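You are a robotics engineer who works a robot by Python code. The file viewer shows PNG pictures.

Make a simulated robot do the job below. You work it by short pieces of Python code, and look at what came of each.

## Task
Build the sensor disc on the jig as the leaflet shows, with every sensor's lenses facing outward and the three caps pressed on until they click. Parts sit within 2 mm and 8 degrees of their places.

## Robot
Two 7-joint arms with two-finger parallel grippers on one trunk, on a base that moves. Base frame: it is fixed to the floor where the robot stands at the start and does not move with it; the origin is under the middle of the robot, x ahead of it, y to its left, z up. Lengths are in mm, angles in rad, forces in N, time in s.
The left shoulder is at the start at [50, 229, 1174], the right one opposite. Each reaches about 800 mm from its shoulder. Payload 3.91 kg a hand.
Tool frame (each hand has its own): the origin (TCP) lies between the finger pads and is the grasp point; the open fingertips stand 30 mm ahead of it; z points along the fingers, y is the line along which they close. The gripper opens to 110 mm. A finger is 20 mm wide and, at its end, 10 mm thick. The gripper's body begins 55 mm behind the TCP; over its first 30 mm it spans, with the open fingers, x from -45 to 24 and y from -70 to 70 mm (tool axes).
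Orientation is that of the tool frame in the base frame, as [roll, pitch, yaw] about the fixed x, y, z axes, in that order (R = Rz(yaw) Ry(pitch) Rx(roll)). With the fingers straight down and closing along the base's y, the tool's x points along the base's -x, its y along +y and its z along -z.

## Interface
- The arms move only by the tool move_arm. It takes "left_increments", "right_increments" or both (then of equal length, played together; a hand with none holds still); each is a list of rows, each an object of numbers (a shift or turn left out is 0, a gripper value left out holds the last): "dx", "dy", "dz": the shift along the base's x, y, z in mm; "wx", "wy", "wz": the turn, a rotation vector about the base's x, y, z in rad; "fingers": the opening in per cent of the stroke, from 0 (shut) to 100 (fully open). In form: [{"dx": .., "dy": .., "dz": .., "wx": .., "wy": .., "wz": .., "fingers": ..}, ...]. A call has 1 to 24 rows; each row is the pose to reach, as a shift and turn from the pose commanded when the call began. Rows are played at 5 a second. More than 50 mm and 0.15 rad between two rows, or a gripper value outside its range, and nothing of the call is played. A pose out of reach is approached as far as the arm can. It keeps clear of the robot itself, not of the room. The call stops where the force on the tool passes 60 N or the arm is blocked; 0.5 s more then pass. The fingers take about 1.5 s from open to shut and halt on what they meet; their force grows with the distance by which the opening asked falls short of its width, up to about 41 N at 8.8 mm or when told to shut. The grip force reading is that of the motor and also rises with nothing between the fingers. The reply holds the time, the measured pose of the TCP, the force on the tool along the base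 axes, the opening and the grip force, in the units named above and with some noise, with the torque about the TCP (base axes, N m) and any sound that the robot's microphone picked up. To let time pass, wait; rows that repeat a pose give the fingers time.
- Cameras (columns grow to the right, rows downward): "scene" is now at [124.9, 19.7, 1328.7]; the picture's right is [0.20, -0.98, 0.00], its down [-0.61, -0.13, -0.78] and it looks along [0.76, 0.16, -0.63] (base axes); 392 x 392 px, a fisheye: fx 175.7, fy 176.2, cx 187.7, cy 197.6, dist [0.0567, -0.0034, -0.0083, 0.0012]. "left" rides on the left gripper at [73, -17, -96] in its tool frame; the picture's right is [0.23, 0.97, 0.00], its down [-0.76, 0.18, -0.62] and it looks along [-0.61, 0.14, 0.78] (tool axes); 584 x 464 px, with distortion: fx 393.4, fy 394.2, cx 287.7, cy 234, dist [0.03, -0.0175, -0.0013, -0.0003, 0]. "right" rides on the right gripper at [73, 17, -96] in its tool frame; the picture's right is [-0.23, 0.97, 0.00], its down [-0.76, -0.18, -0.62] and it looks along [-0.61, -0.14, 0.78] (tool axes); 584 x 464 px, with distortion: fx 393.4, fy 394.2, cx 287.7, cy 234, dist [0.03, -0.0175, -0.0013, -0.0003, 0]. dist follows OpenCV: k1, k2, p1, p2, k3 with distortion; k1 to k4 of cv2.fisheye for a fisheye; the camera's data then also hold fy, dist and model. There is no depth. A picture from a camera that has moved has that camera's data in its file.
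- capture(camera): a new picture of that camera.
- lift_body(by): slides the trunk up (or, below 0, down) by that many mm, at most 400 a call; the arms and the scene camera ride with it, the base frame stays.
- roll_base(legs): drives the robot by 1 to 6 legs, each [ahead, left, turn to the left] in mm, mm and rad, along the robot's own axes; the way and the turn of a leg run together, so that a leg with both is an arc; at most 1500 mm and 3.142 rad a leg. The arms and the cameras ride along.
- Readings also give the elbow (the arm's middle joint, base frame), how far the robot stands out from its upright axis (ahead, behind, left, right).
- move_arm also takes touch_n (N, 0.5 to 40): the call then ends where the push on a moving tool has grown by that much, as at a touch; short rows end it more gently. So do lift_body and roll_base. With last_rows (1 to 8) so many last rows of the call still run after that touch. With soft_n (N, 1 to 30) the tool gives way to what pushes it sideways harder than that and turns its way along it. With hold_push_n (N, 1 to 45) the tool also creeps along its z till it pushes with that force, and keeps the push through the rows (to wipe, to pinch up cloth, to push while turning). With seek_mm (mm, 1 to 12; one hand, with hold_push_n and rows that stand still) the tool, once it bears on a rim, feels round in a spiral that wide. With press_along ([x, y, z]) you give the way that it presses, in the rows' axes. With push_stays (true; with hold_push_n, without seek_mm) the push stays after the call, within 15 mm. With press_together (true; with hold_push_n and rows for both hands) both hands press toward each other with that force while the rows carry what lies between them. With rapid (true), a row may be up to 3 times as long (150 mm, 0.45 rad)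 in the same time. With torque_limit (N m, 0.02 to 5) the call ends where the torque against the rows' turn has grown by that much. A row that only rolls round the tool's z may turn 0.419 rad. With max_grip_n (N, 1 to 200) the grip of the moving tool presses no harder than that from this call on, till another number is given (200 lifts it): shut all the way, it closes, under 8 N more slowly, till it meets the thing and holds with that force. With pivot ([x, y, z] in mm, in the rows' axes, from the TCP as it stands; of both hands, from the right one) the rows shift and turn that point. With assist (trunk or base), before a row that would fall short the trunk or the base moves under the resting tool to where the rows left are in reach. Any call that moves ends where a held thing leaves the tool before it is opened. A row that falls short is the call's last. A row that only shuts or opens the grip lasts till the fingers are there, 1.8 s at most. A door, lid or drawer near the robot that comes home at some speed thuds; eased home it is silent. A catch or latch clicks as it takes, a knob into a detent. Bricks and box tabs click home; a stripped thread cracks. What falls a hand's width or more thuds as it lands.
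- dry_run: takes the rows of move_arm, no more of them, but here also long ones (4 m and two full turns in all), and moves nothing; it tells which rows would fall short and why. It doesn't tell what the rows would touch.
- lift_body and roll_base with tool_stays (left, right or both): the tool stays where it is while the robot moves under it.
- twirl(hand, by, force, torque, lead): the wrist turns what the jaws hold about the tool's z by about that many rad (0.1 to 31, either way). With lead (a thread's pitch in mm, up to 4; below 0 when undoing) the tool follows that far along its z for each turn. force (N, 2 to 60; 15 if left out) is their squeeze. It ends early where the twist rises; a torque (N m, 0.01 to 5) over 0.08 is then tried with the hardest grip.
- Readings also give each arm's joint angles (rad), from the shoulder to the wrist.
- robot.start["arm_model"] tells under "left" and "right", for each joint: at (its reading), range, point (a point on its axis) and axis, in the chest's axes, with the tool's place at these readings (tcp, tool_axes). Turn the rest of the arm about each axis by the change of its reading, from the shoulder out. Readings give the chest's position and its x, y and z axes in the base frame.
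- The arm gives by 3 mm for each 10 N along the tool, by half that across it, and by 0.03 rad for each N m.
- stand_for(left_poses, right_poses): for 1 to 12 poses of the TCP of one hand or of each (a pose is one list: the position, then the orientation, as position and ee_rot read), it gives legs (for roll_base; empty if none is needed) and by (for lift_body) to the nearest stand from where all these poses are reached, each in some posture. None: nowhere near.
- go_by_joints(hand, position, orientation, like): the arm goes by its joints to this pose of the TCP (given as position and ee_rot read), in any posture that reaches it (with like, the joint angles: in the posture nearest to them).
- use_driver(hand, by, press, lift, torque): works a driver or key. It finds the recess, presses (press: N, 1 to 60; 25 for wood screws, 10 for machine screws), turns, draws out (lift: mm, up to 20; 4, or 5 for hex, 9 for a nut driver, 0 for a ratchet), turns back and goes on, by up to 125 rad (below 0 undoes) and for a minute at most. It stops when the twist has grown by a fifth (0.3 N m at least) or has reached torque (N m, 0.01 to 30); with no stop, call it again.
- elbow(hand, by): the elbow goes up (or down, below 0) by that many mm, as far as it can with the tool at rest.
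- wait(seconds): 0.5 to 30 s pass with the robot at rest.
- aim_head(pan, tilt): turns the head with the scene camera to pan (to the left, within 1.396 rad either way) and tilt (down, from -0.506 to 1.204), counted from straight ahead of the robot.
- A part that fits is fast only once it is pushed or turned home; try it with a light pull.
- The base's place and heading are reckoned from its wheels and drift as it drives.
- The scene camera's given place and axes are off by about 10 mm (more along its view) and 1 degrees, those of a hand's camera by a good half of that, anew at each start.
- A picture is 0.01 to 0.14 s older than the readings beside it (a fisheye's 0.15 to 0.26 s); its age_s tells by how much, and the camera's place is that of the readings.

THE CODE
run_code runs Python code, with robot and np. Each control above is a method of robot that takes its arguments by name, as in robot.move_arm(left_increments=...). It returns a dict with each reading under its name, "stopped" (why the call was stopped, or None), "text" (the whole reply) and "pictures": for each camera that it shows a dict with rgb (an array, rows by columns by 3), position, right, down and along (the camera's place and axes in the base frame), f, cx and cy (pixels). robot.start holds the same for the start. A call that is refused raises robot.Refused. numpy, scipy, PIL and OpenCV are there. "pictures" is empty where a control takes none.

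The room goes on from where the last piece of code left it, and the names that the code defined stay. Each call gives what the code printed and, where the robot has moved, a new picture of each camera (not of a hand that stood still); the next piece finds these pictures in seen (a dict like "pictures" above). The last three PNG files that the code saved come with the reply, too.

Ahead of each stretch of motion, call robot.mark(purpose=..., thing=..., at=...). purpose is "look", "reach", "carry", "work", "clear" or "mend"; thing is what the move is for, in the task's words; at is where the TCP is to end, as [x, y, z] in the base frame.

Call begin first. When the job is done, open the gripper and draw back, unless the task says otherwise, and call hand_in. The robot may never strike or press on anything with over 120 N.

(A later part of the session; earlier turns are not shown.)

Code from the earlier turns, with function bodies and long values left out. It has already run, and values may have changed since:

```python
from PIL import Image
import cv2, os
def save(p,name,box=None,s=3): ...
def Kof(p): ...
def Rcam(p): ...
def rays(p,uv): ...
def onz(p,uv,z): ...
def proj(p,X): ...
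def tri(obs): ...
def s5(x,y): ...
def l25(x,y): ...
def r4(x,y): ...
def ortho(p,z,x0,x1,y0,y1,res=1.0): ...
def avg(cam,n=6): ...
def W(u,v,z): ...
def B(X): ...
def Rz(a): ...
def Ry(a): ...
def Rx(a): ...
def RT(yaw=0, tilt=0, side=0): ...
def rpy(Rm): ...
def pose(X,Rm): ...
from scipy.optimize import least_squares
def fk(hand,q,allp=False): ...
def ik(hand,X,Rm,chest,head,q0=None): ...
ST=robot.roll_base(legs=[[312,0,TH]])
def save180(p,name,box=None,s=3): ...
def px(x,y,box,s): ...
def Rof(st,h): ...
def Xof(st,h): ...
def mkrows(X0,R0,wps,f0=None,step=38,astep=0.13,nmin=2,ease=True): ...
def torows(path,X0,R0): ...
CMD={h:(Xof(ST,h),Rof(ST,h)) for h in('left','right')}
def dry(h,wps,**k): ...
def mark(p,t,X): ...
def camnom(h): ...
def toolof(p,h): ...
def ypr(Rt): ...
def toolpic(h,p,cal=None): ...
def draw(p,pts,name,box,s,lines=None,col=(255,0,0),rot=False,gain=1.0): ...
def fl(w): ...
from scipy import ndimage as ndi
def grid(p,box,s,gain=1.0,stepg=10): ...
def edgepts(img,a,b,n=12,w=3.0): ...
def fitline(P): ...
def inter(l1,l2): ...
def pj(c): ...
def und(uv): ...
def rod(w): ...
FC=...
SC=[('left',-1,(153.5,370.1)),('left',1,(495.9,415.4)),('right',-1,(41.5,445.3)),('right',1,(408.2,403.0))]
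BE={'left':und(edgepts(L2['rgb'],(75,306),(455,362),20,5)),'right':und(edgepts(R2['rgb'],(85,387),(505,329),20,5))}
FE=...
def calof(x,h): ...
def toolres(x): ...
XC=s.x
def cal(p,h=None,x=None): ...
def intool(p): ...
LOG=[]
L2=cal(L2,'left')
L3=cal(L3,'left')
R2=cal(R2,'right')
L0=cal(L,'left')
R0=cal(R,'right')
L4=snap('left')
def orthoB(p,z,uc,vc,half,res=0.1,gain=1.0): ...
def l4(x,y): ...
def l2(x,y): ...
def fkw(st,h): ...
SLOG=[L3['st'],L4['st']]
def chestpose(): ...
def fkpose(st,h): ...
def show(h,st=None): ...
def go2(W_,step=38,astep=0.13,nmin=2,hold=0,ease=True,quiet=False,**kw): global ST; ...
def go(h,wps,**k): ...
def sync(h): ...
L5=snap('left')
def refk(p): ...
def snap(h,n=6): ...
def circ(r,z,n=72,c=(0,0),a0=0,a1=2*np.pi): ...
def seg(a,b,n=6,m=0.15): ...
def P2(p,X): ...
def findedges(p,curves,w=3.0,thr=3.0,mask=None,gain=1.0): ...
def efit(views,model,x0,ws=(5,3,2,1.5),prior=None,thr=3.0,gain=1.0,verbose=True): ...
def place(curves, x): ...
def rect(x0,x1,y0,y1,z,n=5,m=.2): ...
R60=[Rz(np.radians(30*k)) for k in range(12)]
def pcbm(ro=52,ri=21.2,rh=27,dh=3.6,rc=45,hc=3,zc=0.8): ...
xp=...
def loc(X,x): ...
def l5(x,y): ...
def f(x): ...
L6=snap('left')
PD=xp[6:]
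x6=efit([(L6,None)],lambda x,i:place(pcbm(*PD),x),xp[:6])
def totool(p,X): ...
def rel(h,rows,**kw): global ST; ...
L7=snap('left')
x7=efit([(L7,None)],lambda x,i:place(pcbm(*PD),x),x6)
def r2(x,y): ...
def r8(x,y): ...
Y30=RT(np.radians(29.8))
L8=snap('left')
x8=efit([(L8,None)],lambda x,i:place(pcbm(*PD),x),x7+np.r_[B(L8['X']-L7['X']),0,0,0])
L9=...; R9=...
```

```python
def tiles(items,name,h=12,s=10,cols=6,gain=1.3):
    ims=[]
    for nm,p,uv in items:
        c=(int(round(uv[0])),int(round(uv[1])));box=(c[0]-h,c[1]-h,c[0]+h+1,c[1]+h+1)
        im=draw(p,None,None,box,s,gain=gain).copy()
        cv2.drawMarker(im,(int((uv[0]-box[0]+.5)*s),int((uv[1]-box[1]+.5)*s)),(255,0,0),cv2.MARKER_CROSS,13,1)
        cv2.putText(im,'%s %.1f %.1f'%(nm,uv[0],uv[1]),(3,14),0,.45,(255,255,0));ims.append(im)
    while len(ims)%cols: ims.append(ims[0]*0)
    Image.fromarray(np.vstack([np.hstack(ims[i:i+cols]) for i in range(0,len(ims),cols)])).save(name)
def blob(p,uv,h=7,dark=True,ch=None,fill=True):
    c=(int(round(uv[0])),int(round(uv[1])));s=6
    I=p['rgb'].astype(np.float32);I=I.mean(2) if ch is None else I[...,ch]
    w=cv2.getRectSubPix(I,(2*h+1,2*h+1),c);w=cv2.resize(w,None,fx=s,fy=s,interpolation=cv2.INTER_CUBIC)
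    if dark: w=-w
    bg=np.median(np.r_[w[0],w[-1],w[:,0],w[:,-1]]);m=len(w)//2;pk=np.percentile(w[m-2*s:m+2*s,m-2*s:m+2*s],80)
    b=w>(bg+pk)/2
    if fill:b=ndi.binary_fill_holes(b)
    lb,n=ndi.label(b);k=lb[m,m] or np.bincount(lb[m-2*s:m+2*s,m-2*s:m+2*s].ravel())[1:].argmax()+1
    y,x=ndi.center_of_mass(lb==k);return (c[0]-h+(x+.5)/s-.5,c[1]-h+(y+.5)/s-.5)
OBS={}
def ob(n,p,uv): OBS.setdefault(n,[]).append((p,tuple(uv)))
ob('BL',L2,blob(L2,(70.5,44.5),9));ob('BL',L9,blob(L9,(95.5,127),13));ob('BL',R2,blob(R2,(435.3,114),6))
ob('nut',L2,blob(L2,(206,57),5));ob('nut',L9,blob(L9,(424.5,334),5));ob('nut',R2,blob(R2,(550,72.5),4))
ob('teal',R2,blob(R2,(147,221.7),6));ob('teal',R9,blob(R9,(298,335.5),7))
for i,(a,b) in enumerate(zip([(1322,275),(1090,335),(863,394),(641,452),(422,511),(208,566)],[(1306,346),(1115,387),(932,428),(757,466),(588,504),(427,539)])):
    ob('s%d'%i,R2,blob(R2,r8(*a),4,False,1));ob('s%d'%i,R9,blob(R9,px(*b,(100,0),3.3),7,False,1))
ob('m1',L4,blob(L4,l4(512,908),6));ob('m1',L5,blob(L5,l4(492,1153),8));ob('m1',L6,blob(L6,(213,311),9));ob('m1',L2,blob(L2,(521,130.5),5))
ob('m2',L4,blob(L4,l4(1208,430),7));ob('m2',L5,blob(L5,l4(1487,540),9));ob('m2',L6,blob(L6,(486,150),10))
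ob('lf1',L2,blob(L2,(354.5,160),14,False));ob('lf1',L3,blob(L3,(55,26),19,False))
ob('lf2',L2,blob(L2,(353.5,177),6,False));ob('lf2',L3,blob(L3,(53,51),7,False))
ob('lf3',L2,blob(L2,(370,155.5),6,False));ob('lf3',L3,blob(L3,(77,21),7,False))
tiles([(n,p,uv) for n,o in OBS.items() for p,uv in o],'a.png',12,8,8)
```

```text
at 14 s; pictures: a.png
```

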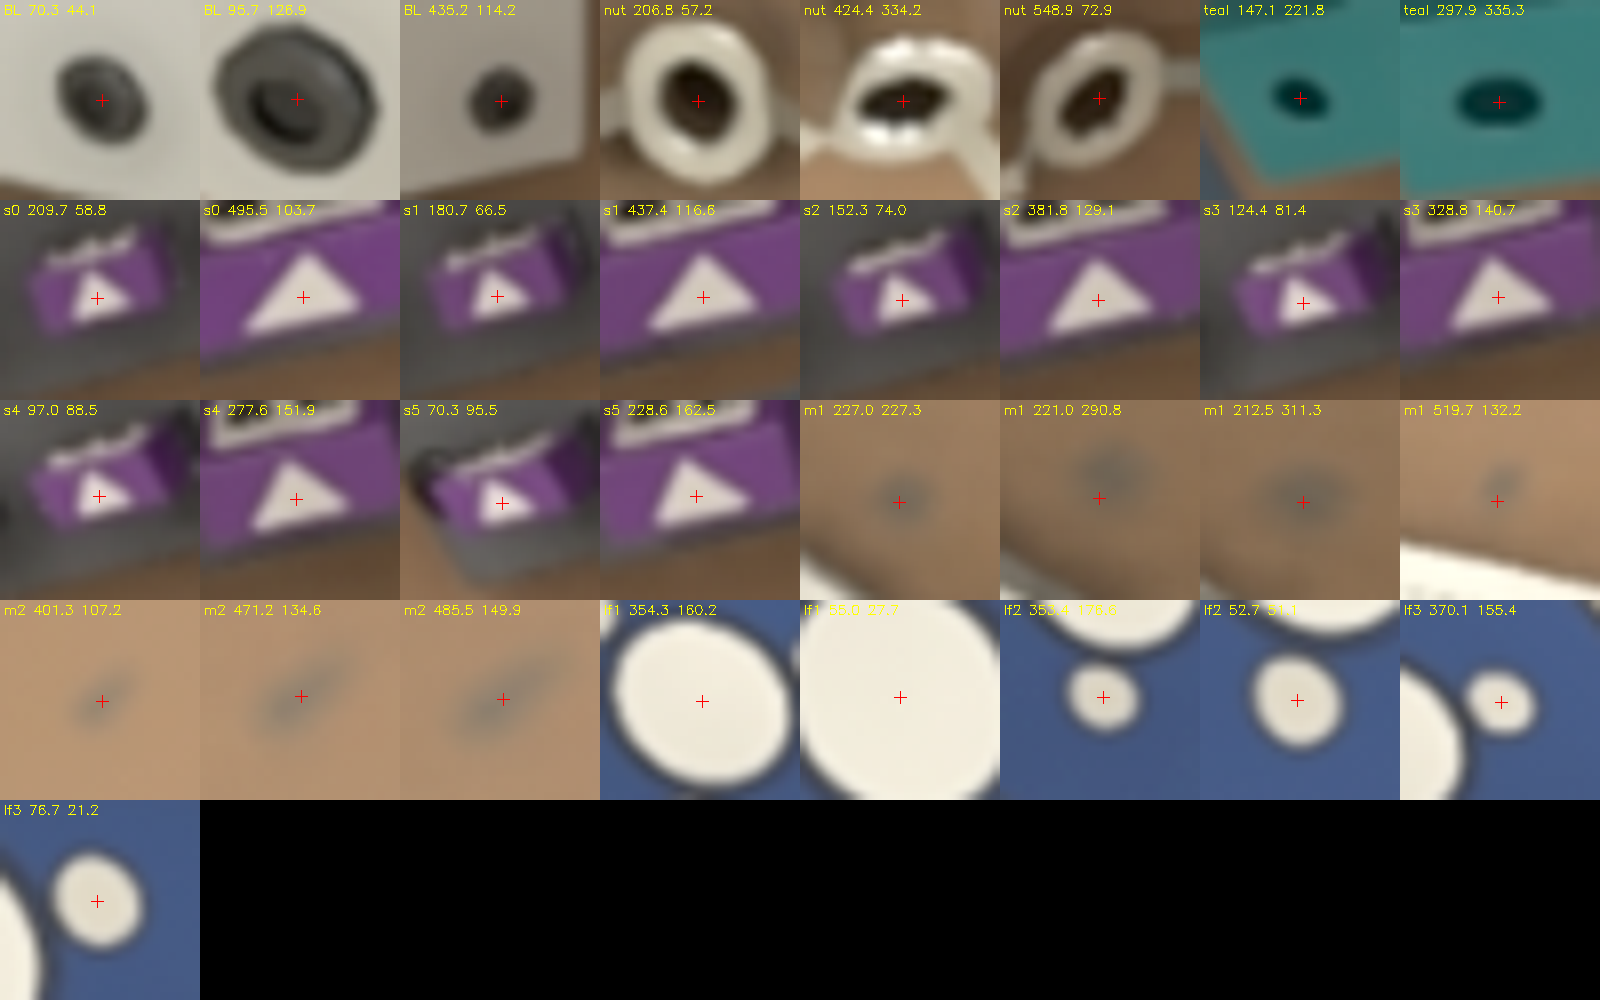

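```python
OBS['m1']=[(L4,(227.3,227)),(L5,(222.5,288.2)),(L6,(212.5,311)),(L2,(520.5,130))]
del OBS['lf1']
for p in(L2,L4,L5,L6,L7):
    xx=efit([(p,None)],lambda x,i:place(pcbm(*PD),x),xp[:6],verbose=False)
    for k in range(6):
        uv=P2(p,place([np.array([[45,0,1.13]])@R60[2*k+1].T],xx)[0])[0]
        if 0<uv[0]<584 and uv[1]>0: ob('pcb%d'%k,p,uv)
def toolres(x):
    C={h:calof(x,h) for h in('left','right')}
    a,zt,g,sx,sy,sz,ex,ez=x[12:20];r=[]
    for h,i,j,w,uv in FC:
        t,Rc=C[h];r+=list((pj((np.array([i*a,j*(w/2+g),zt])-t)@Rc)[0]-uv)/0.6)
    for h,j,uv in SC:
        t,Rc=C[h];r+=list((pj((np.array([sx,j*sy,sz])-t)@Rc)[0]-uv)/0.5)
    def lr(h,P,d,N,sg):
        t,Rc=C[h];n=np.cross((P-t)@Rc,d@Rc);n/=np.linalg.norm(n[:2]);return list(N@n*393/sg)
    for h in BE: r+=lr(h,np.array([ex,0,ez]),np.array([0,1.,0]),BE[h],1.0)
    for h,j,N in FE: r+=lr(h,np.array([-a,j*(55+g),0]),np.array([0,0,1.]),N,1.5)
    for o in(0,6): r+=list(x[o:o+3]/np.array([4,4,6]))+list(x[o+3:o+6]/8)
    r+=[(a-10)/.5,(zt-30)/.4,(g-.3)/.6,(sx-24)/3,(ex-22)/4,(ez+57)/4]
    return np.array(r)
ZCON={'pcb%d'%k:(861.4,0.8) for k in range(6)}
def BA():
    pics=[];names=list(OBS)
    for n in names:
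        for p,_ in OBS[n]:
            if not any(p is q for q in pics): pics.append(p)
    for p in pics: refk(p)
    P0_=np.array([tri(OBS[n])[0] for n in names])
    idx=[[(j,uv) for j,n in enumerate(names) for q,uv in OBS[n] if q is p] for p in pics]
    npi=len(pics)
    def f(x):
        r=[toolres(x)];P=x[20+6*npi:].reshape(-1,3);C={h:calof(x,h) for h in('left','right')}
        for i,p in enumerate(pics):
            d=x[20+6*i:26+6*i];Rt=rod(d[3:]/1000)@p['Rt'];t,Rc=C[p['hand']]
            uv=pj((P[[j for j,_ in idx[i]]]-p['X']-d[:3]-Rt@t)@(Rt@Rc))
            r+=[((uv-np.array([u for _,u in idx[i]]))/.4).ravel(),d[:3]/.45,d[3:]/.8]
        r.append([(P[names.index(n),2]-z)/s for n,(z,s) in ZCON.items()])
        return np.concatenate(r)
    s=least_squares(f,np.r_[XC,np.zeros(6*npi),P0_.ravel()],loss='soft_l1',f_scale=2,x_scale='jac')
    print('cost',s.cost,len(s.fun)-len(s.x));print(s.x[:20]);print(np.sqrt(np.diag(np.linalg.inv(s.jac.T@s.jac)))[:20])
    print(s.x[20:20+6*npi].reshape(-1,6))
    PT={n:B(v) for n,v in zip(names,s.x[20+6*npi:].reshape(-1,3))}
    return s.x[:20],PT
XCn,PT=BA()
for k,v in PT.items(): print(k,v)
for h in('left','right'):
    print(h,np.array([B(Xof(s,h)-fkpose(s,h)[0]) for s in SLOG]))
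```

```text
cost 925.6413138856868 155
[ -0.14  -1.87   1.48   1.32   4.47  -3.18  -1.25   4.7    6.29   1.9    4.16  -0.35   9.79  29.85   0.94  22.72  25.57 -64.13  22.37 -55.21]
[0.51 0.23 0.54 1.   2.06 1.16 0.49 0.27 0.53 1.09 2.14 1.37 0.09 0.4  0.29 0.36 0.24 0.48 1.22 0.99]
[[-0.05 -0.05  0.27 -0.   -0.06  0.01]
 [ 0.01  0.44 -0.4   0.44  0.62 -0.18]
 [-0.67  0.17  0.04  0.12  0.15 -0.07]
 [ 0.77 -0.25  0.32 -0.05 -0.33 -0.21]
 [ 0.23 -0.28  0.05 -0.12 -0.08  0.03]
 [-0.03 -0.02 -0.29 -0.01  0.11 -0.14]
 [ 0.16  0.59  0.14  0.04 -0.15  0.25]
 [-0.16 -0.17 -0.14 -0.04  0.18 -0.17]
 [-0.21 -0.32 -0.02 -0.03  0.05 -0.09]]
BL [ 815.06 -151.48  676.37]
nut [734.04  50.58 869.01]
teal [ 797.27 -434.16  891.42]
s0 [ 631.98 -286.59  884.37]
s1 [ 631.97 -317.57  884.52]
s2 [ 632.05 -348.58  884.55]
s3 [ 632.   -379.46  884.82]
s4 [ 631.92 -410.44  885.11]
s5 [ 631.85 -441.15  885.46]
m1 [736.75 368.95 860.25]
m2 [603.36 388.12 859.48]
lf2 [786.84 197.29 933.89]
lf3 [773.79 212.23 911.39]
pcb0 [696.33 368.87 861.57]
pcb4 [657.19 301.28 861.12]
pcb5 [696.24 323.76 861.37]
pcb1 [657.34 391.55 861.53]
pcb2 [618.21 368.99 861.43]
pcb3 [618.12 323.84 861.39]
left [[ 0.82 -0.32  0.4 ]
 [ 0.01 -0.32 -0.59]
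 [ 0.6   0.17  0.23]
 [ 1.08  0.5  -0.73]
 [ 0.44 -0.15 -0.88]
 [ 0.89  0.71 -0.2 ]
 [ 1.18 -0.83  0.74]]
right [[-0.88  0.68  0.73]
 [-0.71  0.45  0.53]
 [-0.71  0.45  0.53]
 [-0.69  0.55  0.53]
 [-1.05  0.2   1.05]
 [-0.57  0.72  0.63]
 [ 0.69  0.08  0.47]]
at 14 s; pictures: none, as the robot has not moved
```

```python
o=OBS['BL'].pop(1);OBS['BR']=[o,(R2,blob(R2,r2(329,710),6))]
XC,PT=BA()
for k in('BL','BR','s0','s5','pcb0','m1'): print(k,PT[k])
for p in LOG+[L2,L3,R2]: refk(p)
x9=efit([(L9,None)],lambda x,i:place(pcbm(*PD),x),x8+np.r_[B(L9['X']-L8['X']),0,0,0]+[-1,0,1.5,0,0,0],ws=(8,5,3,1.5))
print('pcb in tool',totool(L9,W(*x9[:3])))
print('FL',B(onz(L9,blob(L9,(498.5,114.5),13),PT['BR'][2])),'FR',B(onz(R2,blob(R2,r2(191,63),6),PT['BR'][2])))
a=grid(L9,(225,85,385,245),6,1.6);b=grid(R2,(332,40,412,120),12,1.8)
Image.fromarray(np.hstack([a,b])).save('a.png')
```

```text
cost 13.25684151957583 154
[ -0.28  -1.64   1.42   2.55   5.75  -2.5   -1.46   4.44   6.16   0.53   6.52  -1.23   9.79  29.95   0.94  22.94  25.37 -64.32  22.74 -55.56]
[0.49 0.22 0.53 0.99 1.99 1.09 0.47 0.26 0.52 1.06 1.96 1.31 0.09 0.39 0.28 0.35 0.23 0.47 1.22 0.99]
[[-0.06  0.26  0.15  0.36  0.08 -0.13]
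 [-0.29  0.2  -0.15  0.29  0.33 -0.22]
 [-0.06 -0.1   0.01 -0.01  0.02  0.  ]
 [ 0.58 -0.13  0.19  0.   -0.24 -0.2 ]
 [ 0.2  -0.18  0.02 -0.09 -0.05  0.02]
 [-0.07 -0.05 -0.31 -0.02  0.12 -0.14]
 [ 0.12  0.52  0.12  0.04 -0.14  0.24]
 [-0.08 -0.09 -0.07 -0.02  0.09 -0.09]
 [-0.26 -0.38 -0.03 -0.03  0.05 -0.1 ]]
BL [749.48 -65.36 870.19]
BR [ 748.03 -201.55  873.31]
s0 [ 631.58 -286.16  883.94]
s5 [ 631.73 -441.04  884.43]
pcb0 [696.18 368.73 861.57]
m1 [736.56 368.78 860.23]
fit [ 680.47 -135.3   928.9    -0.04    0.15   -0.11] n 273 med 0.25
pcb in tool [ 1.98 -0.12 30.97]
FL [612.91 -66.56 873.31] FR [ 613.1  -202.01  873.31]
at 14 s; pictures: a.png
```

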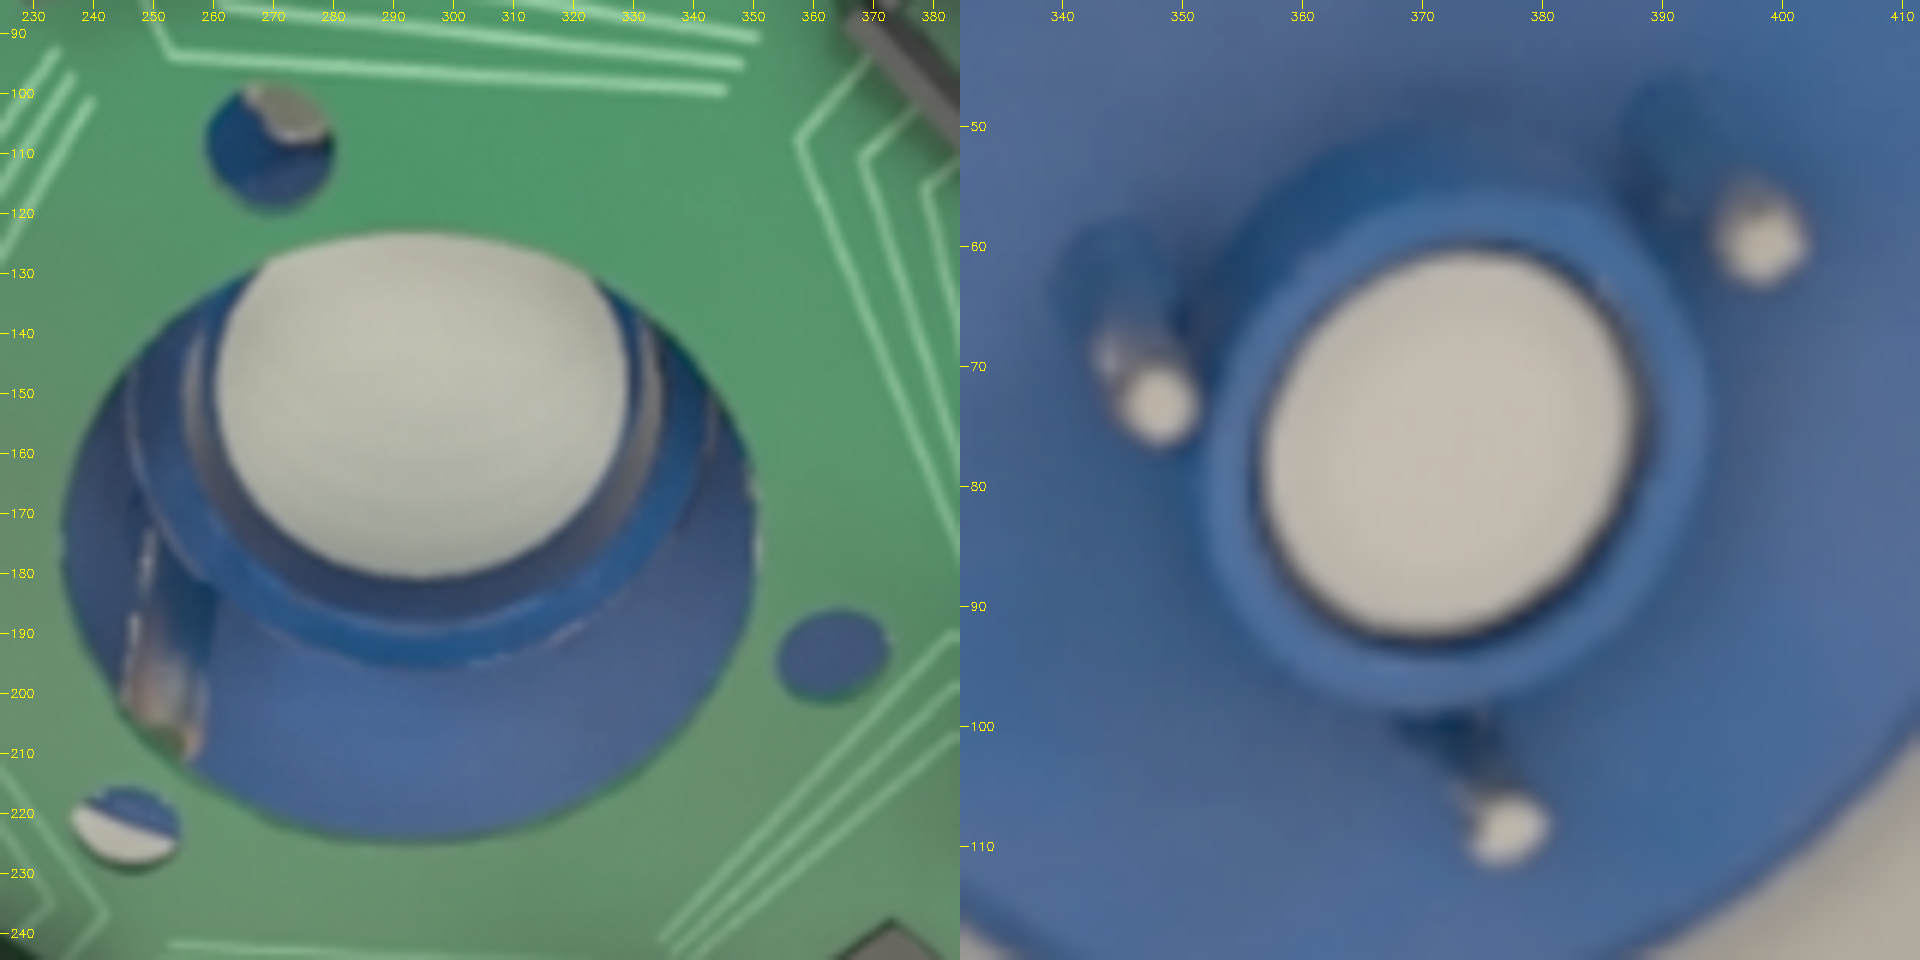

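```python
def arcs(p,c,keep):
    uv=P2(p,c);return keep(uv)
def backz(p,uvs,z): return B(onz(p,np.array(uvs,float),z))
# hand-picked edge points
def g9(x,y): return px(x,y,(225,85),6)
def g2(x,y): return px(x-960,y,(332,40),12)
def a9(x,y): return px(x,y,(80,0),3.5)
E={'spig':[(L9,[g9(*a) for a in [(262,268),(222,345),(216,400),(245,485),(320,555),(415,579),(520,553),(600,478),(628,385),(598,285)]]),(R2,[g2(*a) for a in [(1480,252),(1600,305),(1634,410),(1590,545),(1430,636),(1305,580),(1265,465),(1330,315)]])],
'hub':[(L9,[g9(*a) for a in [(126,410),(150,515),(230,612),(330,657),(420,668),(510,657),(600,610),(680,520)]]),(R2,[g2(*a) for a in [(1490,190),(1590,210),(1712,400),(1650,590),(1430,712),(1260,640),(1200,480),(1260,305)]])],
'flange':[(L9,[a9(*a) for a in [(298,298),(320,205),(380,95),(470,3),(1045,3),(1130,90),(1190,200),(1215,315)]]+[g9(122,822)]),(R2,[r2(*a) for a in [(630,10),(810,80),(896,280),(800,510),(560,632),(380,555),(302,365),(400,120)]])]}
for k,o in E.items():
    def f(x): return np.concatenate([np.linalg.norm(backz(p,uv,x[2])[:,:2]-x[:2],axis=1)-x[3] for p,uv in o])
    s=least_squares(f,[681,-134,900,20]);print(k,s.x,np.abs(s.fun).max())
pt=[g2(1158,405),g2(1762,243),g2(1505,830)]
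X,e=tri([(R2,pt[0]),(L9,g9(297,105))]);print(B(X),e)
for z in(912,915,918):
    q=backz(R2,pt,z);c=q.mean(0);print(z,c,np.degrees(np.arctan2(*(q-c)[:,[1,0]].T)),np.linalg.norm(q-c,axis=1),backz(L9,[g9(297,105)],z))
print(backz(L9,[g9(178,590)],885),backz(L9,[g9(178,590)],895),backz(L9,[g9(165,690)],900),backz(L9,[g9(165,690)],910))
print('holes',B(place([np.array([[27,0,0]])@R60[4*k].T for k in range(3)],x9)))
```

```text
spig [ 681.27 -133.56  902.56   14.63] 0.8151990759919432
hub [ 681.2  -133.88  906.35   20.29] 0.31674025456979393
flange [ 680.06 -134.29  882.66   58.95] 0.7475797584614341
[ 666.16 -157.76  922.91] [0.1, 0.1]
912 [ 683.02 -133.5   912.  ] [-119.69  120.59   -0.39] [26.98 27.44 27.33] [[ 669.2  -155.46  912.  ]]
915 [ 681.97 -133.9   915.  ] [-119.69  120.59   -0.39] [26.77 27.23 27.12] [[ 668.34 -156.09  915.  ]]
918 [ 680.93 -134.31  918.  ] [-119.69  120.59   -0.39] [26.57 27.02 26.91] [[ 667.49 -156.73  918.  ]]
[[ 713.5  -130.11  885.  ]] [[ 708.5  -133.39  895.  ]] [[ 713.52 -130.01  900.  ]] [[ 708.03 -133.62  910.  ]]
holes [[[ 707.47 -135.32  928.83]]

 [[ 666.99 -111.91  928.89]]

 [[ 666.96 -158.68  928.98]]]
at 14 s; pictures: none, as the robot has not moved
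```

```python
sync('left')
rel('left',[(.7,1.5,-4),(.7,1.5,-7.5)])
L10=snap('left')
x10=efit([(L10,None)],lambda x,i:place(pcbm(*PD),x),x9+np.r_[B(L10['X']-L9['X']),0,0,0])
JC=np.array([681.2,-133.8])
def jigl(c=JC,yaw=0.1,zt=917):
    ls=[circ(14.7,902.6),circ(20.2,906.4),circ(59.5,881)]+[circ(2.2,zt,20,(27,0))@R60[4*k].T for k in range(3)]+[np.array([[27,0,885],[27,0,zt]])@R60[4*k].T for k in range(3)]
    return place(ls,[c[0],c[1],0,yaw])
draw(L10,None,'a.png',(220,80,390,245),8,jigl(),gain=1.6);
```

```text
left t 14.8 pos [ 683.6  -131.32  953.2 ] fk [ 683.75 -131.53  952.36] cmd [ 682.86 -132.52  952.36] ypr [29.88  0.25 -0.28] F [ 0.45 -0.3  -0.3 ] T [0.   0.01 0.01] w 94.2 gf 19.9 chz 1174.4 stop None
fit [ 682.06 -132.82  921.45   -0.03    0.11   -0.15] n 273 med 0.25
at 15 s; pictures: scene, left, a.png
```

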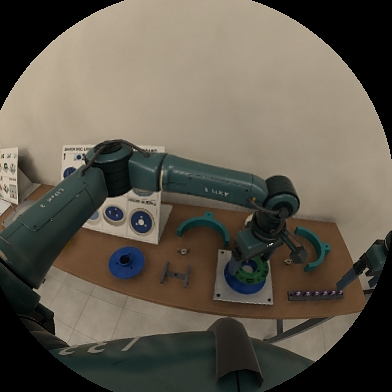

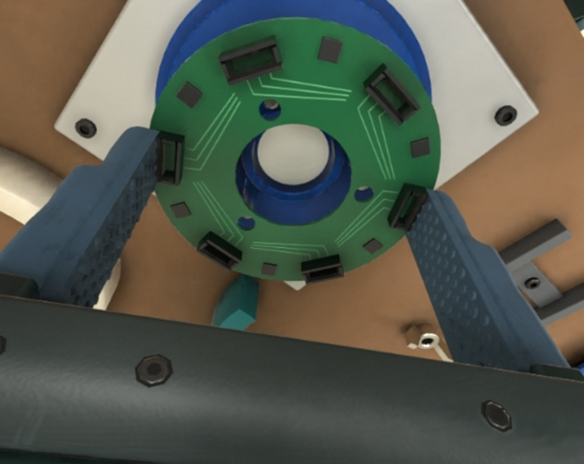

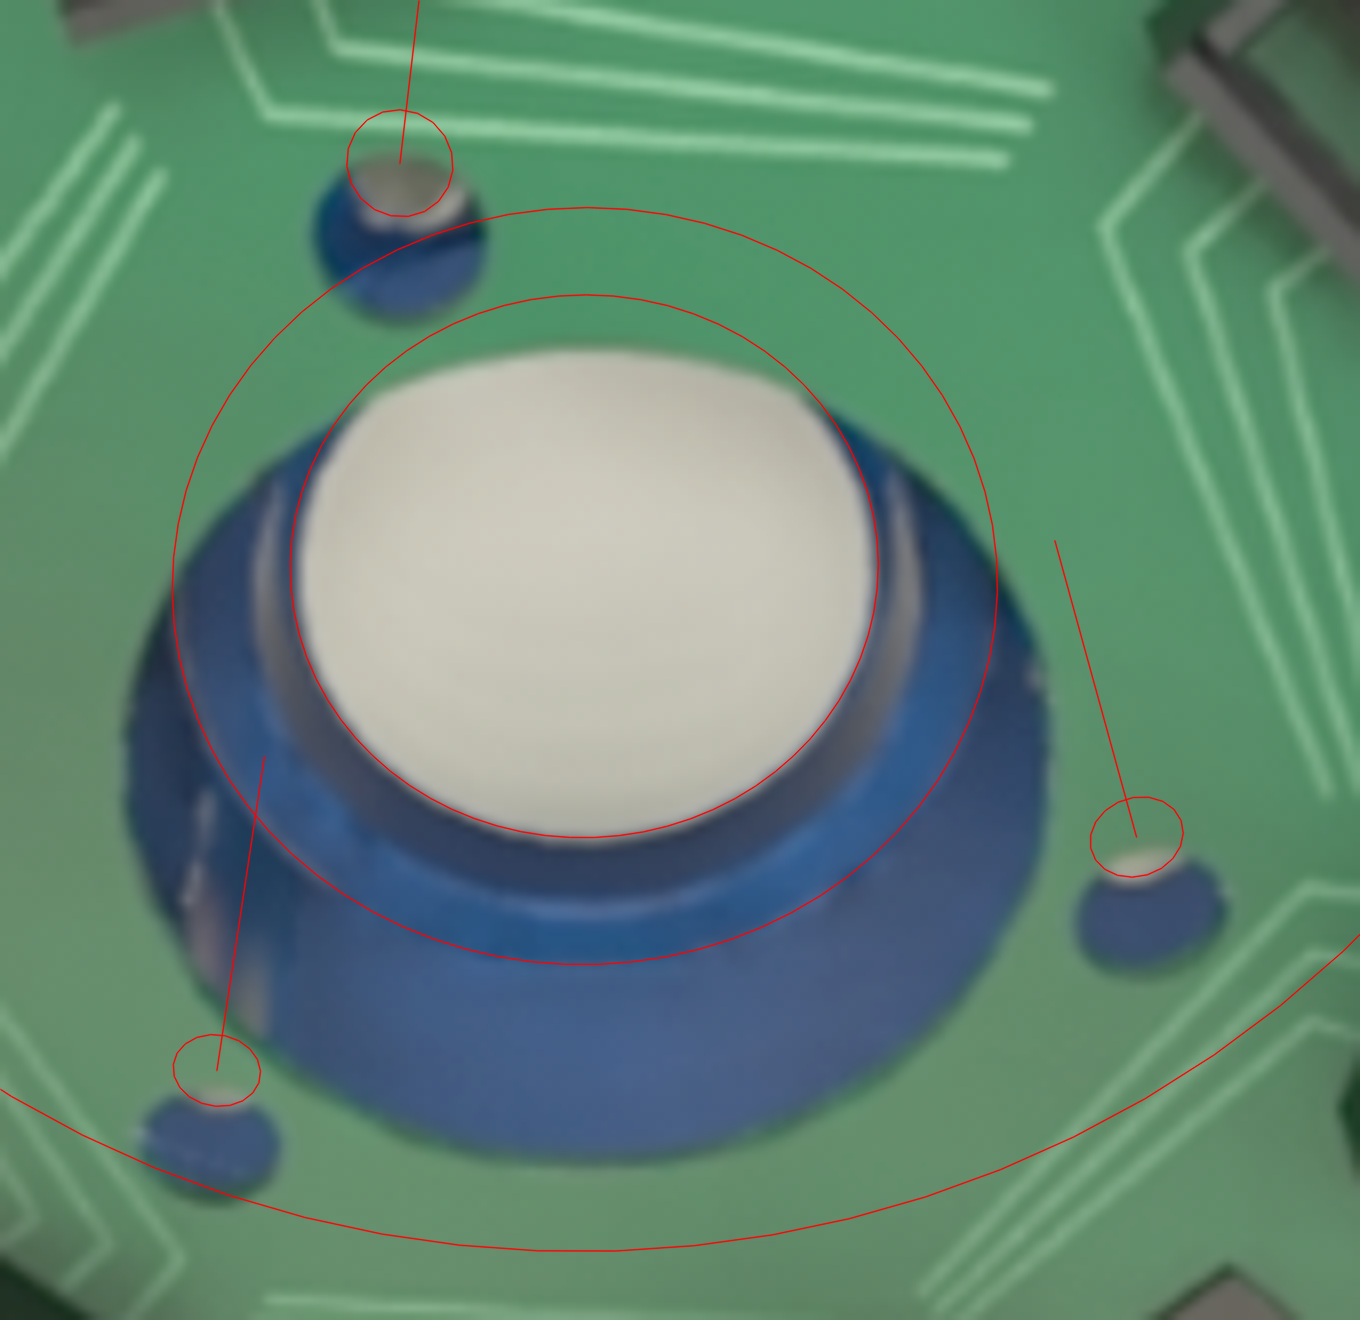

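```python
sync('left')
rel('left',[(-.8,-.9,-1),(-.8,-.9,-2),(-.8,-.9,-4),(-.8,-.9,-6),(-.8,-.9,-8),(-.8,-.9,-10)],touch_n=4)
L11=snap('left')
x11=efit([(L11,None)],lambda x,i:place(pcbm(*PD),x),x10+np.r_[B(L11['X']-L10['X']),0,0,0])
print('pcb in tool',totool(L11,W(*x11[:3])))
draw(L11,None,'a.png',(220,80,390,245),7,jigl(),gain=1.6);
```

```text
left t 16.3 pos [ 684.07 -132.45  942.8 ] fk [ 684.01 -132.81  942.55] cmd [ 682.95 -132.43  942.36] ypr [29.95  0.26 -0.36] F [-0.68  0.15  0.5 ] T [-0.03 -0.    0.02] w 94.2 gf 19.4 chz 1174.4 stop None
fit [ 682.31 -134.18  911.62    0.04    0.12   -0.21] n 265 med 0.24
pcb in tool [ 2.01 -0.14 30.94]
at 16 s; pictures: scene, left, a.png
```

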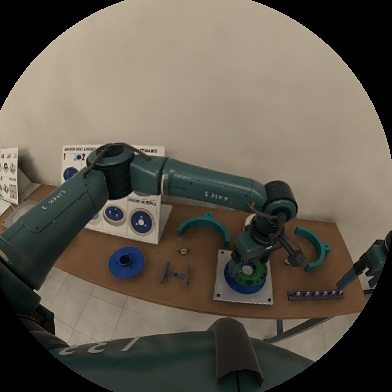

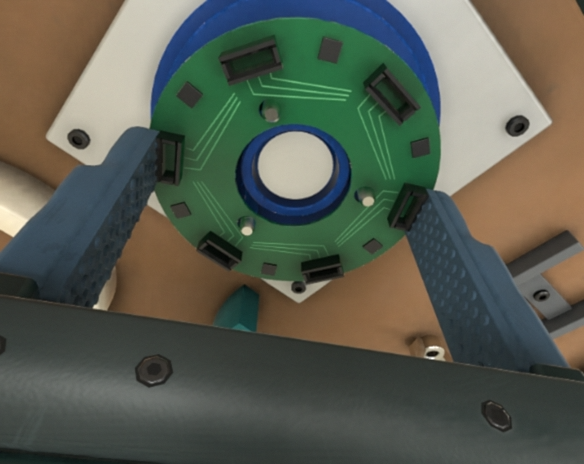

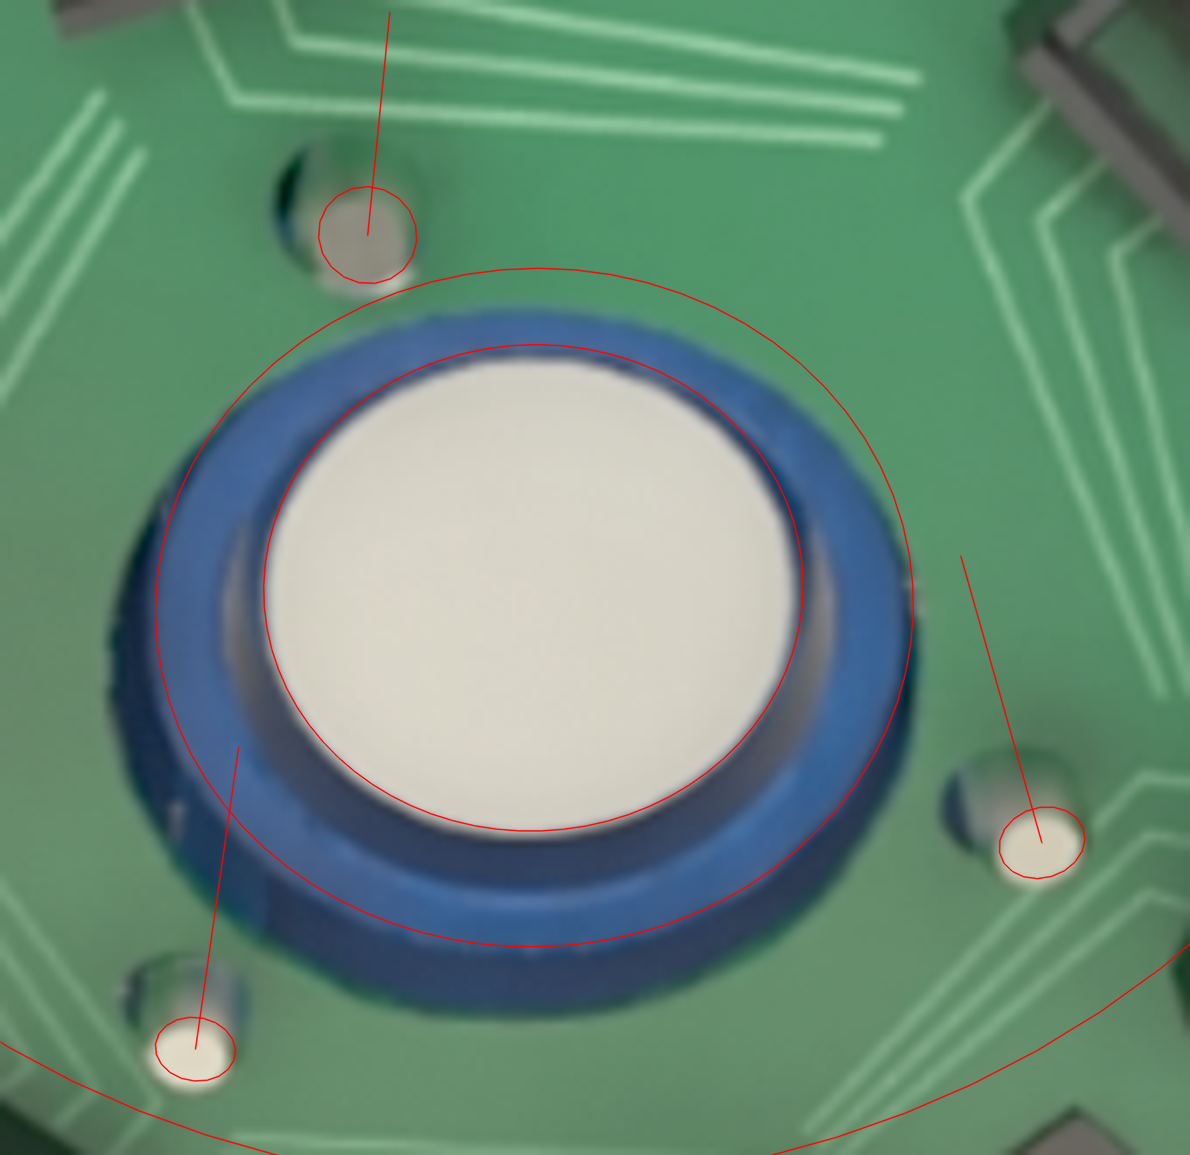

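```python
sync('left')
rel('left',[(-.7,.3,-z) for z in (1.5,3,4.5,6,8,11,14,17,20,22,23.5,25,26,27,28,29,30,31,32)],touch_n=5)
L12=snap('left')
x12=efit([(L12,None)],lambda x,i:place(pcbm(*PD),x),x11+np.r_[B(L12['X']-L11['X']),0,0,0])
print('pcb in tool',totool(L12,W(*x12[:3])))
save(L12,'a.png',(80,0,500,320),3.5)
```

```text
left t 19.8 pos [ 682.23 -133.38  921.2 ] fk [ 682.45 -133.59  919.24] cmd [ 682.45 -133.59  919.24] ypr [29.84  0.33 -0.36] F [ 0.53  0.09 -0.4 ] T [ 0.03 -0.02 -0.01] w 94.2 gf 19.9 chz 1174.3 stop stopped in row 15 (left hand): the force on the tool changed by as much as was asked; the commanded pose now lies on the row's line, as far along as the tool got
    ["stopped in row 15 (left hand): the force on the tool changed by as much as was asked; the commanded pose now lies on the row's line, as far along as the tool got"]
fit [ 680.77 -134.93  888.54   -0.14   -0.4     0.08] n 238 med 0.27
pcb in tool [ 1.94 -0.14 30.72]
at 20 s; pictures: scene, left, a.png
```

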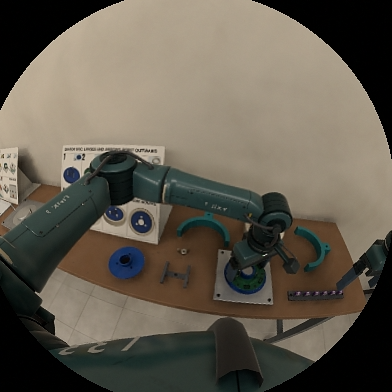

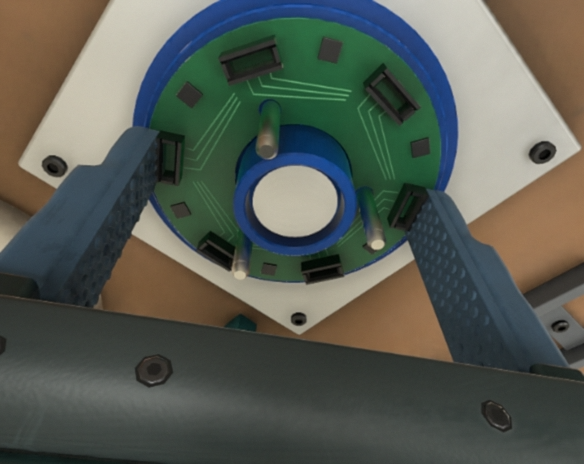

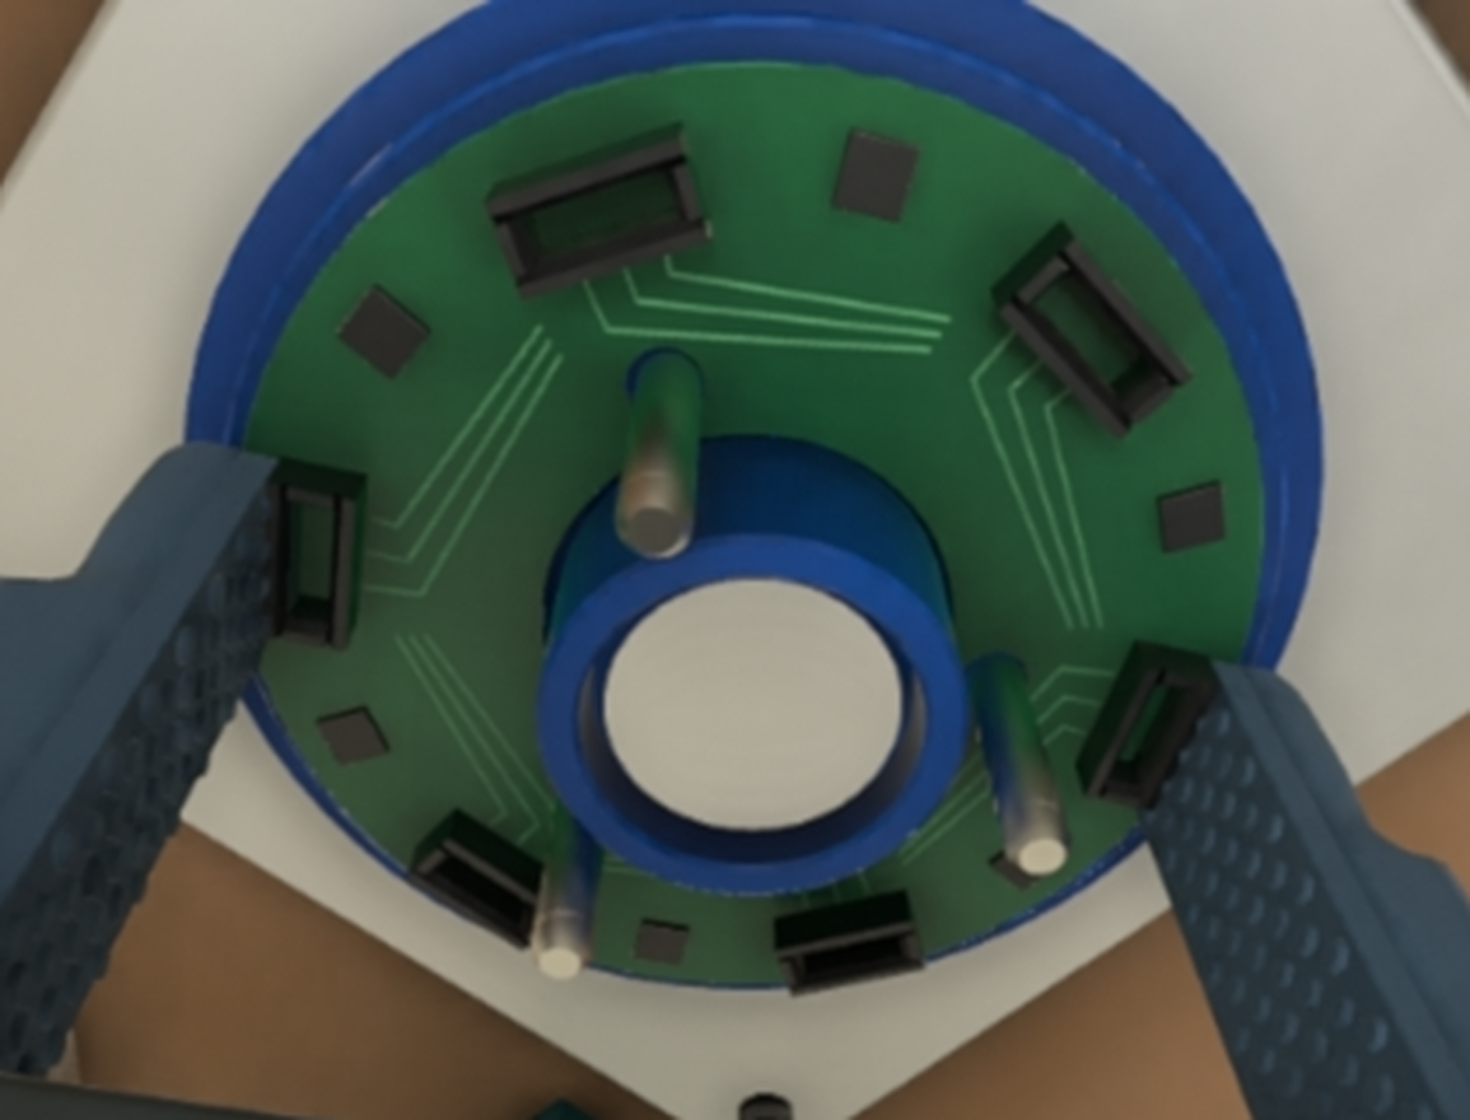

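```python
def a12(x,y): return px(x,y,(80,0),3.5)
for nm,pts in dict(flange=[(186,430),(215,280),(320,120),(470,8),(1030,5),(1190,125),(1295,300),(1323,470),(1282,660)],
  plat=[(235,425),(290,270),(372,165),(560,47),(760,14),(950,47),(1085,125),(1230,290),(1290,490),(1268,620),(1100,848),(960,945),(750,989),(400,890),(290,770)],
  hub=[(750,533),(900,585),(968,715),(905,845),(750,897),(600,843),(537,710),(600,585)]).items():
    uv=[a12(*a) for a in pts]
    for z in {'flange':(878,880,882),'plat':(883,885,887),'hub':(905,907,909)}[nm]:
        q=backz(L12,uv,z)[:,:2];s=least_squares(lambda x:np.linalg.norm(q-x[:2],axis=1)-x[2],[681,-134,50]);print(nm,z,s.x,np.abs(s.fun).max())
for z in(916,918,920):
    q=backz(L12,[a12(655,525),a12(1042,856),a12(559,963)],z);c=q.mean(0);print(z,c,np.degrees(np.arctan2(*(q-c)[:,[1,0]].T)),np.linalg.norm(q-c,axis=1))
a=draw(L0,None,None,(70,220,190,320),8,gain=1.5);b=draw(R0,None,None,(405,225,505,325),8,gain=1.8)
Image.fromarray(np.hstack([a,b])[::-1,::-1]).save('a.png')
```

```text
flange 878 [ 682.05 -133.25   61.25] 0.37008676391726425
flange 880 [ 681.27 -134.01   60.35] 0.3646585935690183
flange 882 [ 680.49 -134.77   59.45] 0.35923040344586354
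plat 883 [ 682.36 -133.84   56.06] 2.0528878060370346
plat 885 [ 681.54 -134.62   55.21] 2.021630777425351
plat 887 [ 680.73 -135.4    54.35] 1.9903747644469902
hub 905 [ 681.87 -133.3    20.63] 0.21386012708915203
hub 907 [ 680.9  -134.25   20.25] 0.20994890473232886
hub 909 [ 679.93 -135.2    19.88] 0.20603769561412122
916 [ 681.67 -133.53  916.  ] [-120.39  119.68    0.02] [27.62 27.41 27.55]
918 [ 680.6  -134.58  918.  ] [-120.39  119.68    0.02] [27.06 26.86 26.99]
920 [ 679.52 -135.63  920.  ] [-120.39  119.68    0.02] [26.5  26.3  26.43]
at 20 s; pictures: a.png
```

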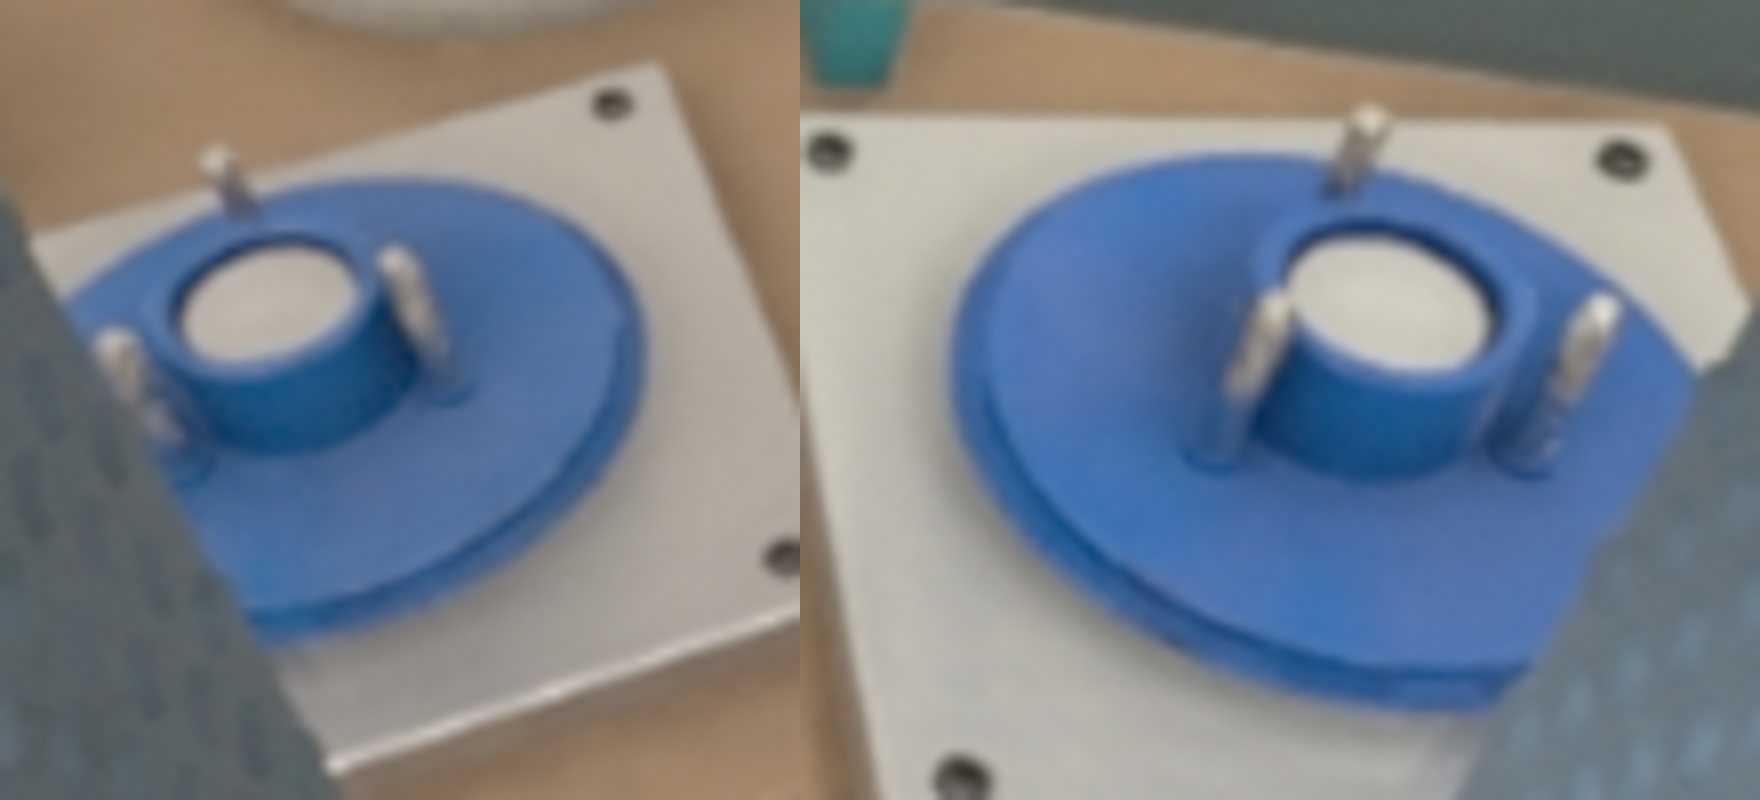

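```python
mark("clear","circuit board",W(682,-134,985))
sync('left')
rel('left',[(0,0,0,103),(0,0,6,103),(0,0,30,103),(-4,6,62,103)])
L13=snap('left')
x13=efit([(L13,None)],lambda x,i:place(pcbm(*PD),x),x12)
mark("reach","sensor 1",W(630.5,-441,905))
sync('left');sync('right')
go2({'left':[(W(668,-80,1005),Y30),(W(625,205,1010),RT(0))],'right':[(W(630.5,-441,950),RT(0),24),(W(630.5,-441,927),RT(0),24)]},max_grip_n=200)
L14=snap('left');R14=snap('right')
save(R14,'a.png',(180,60,420,260),6);save(L14,'b.png',(100,0,500,300),3.5)
```

```text
left t 21.3 pos [ 679.41 -125.61  981.6 ] fk [ 679.1  -126.15  980.46] cmd [ 678.45 -127.59  981.24] ypr [29.89  0.25 -0.45] F [-0.29  0.06  1.1 ] T [-0.03  0.01 -0.03] w 103.3 gf 0.2 chz 1174.3 stop None
fit [ 680.82 -134.28  888.14    0.45   -0.31    0.19] n 239 med 0.19
left t 23.8 pos [ 623.82  205.08 1011.7 ] fk [ 623.27  205.04 1011.61] cmd [ 625.  205. 1010.] ypr [-0.19  0.15  0.19] F [-0.72  0.46  0.3 ] T [-0.02 -0.04  0.  ] w 103.3 gf 0.1 chz 1173.6 stop None
right t 23.8 pos [ 630.4  -442.31  928.4 ] fk [ 630.67 -441.95  927.95] cmd [ 630.5 -441.   927. ] ypr [-0.17 -0.28 -0.08] F [ 0.33 -0.38  0.4 ] T [ 0.03  0.   -0.02] w 24.4 gf 0.1 chz 1173.6 stop None
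at 24 s; pictures: scene, right, left, a.png, b.png
```

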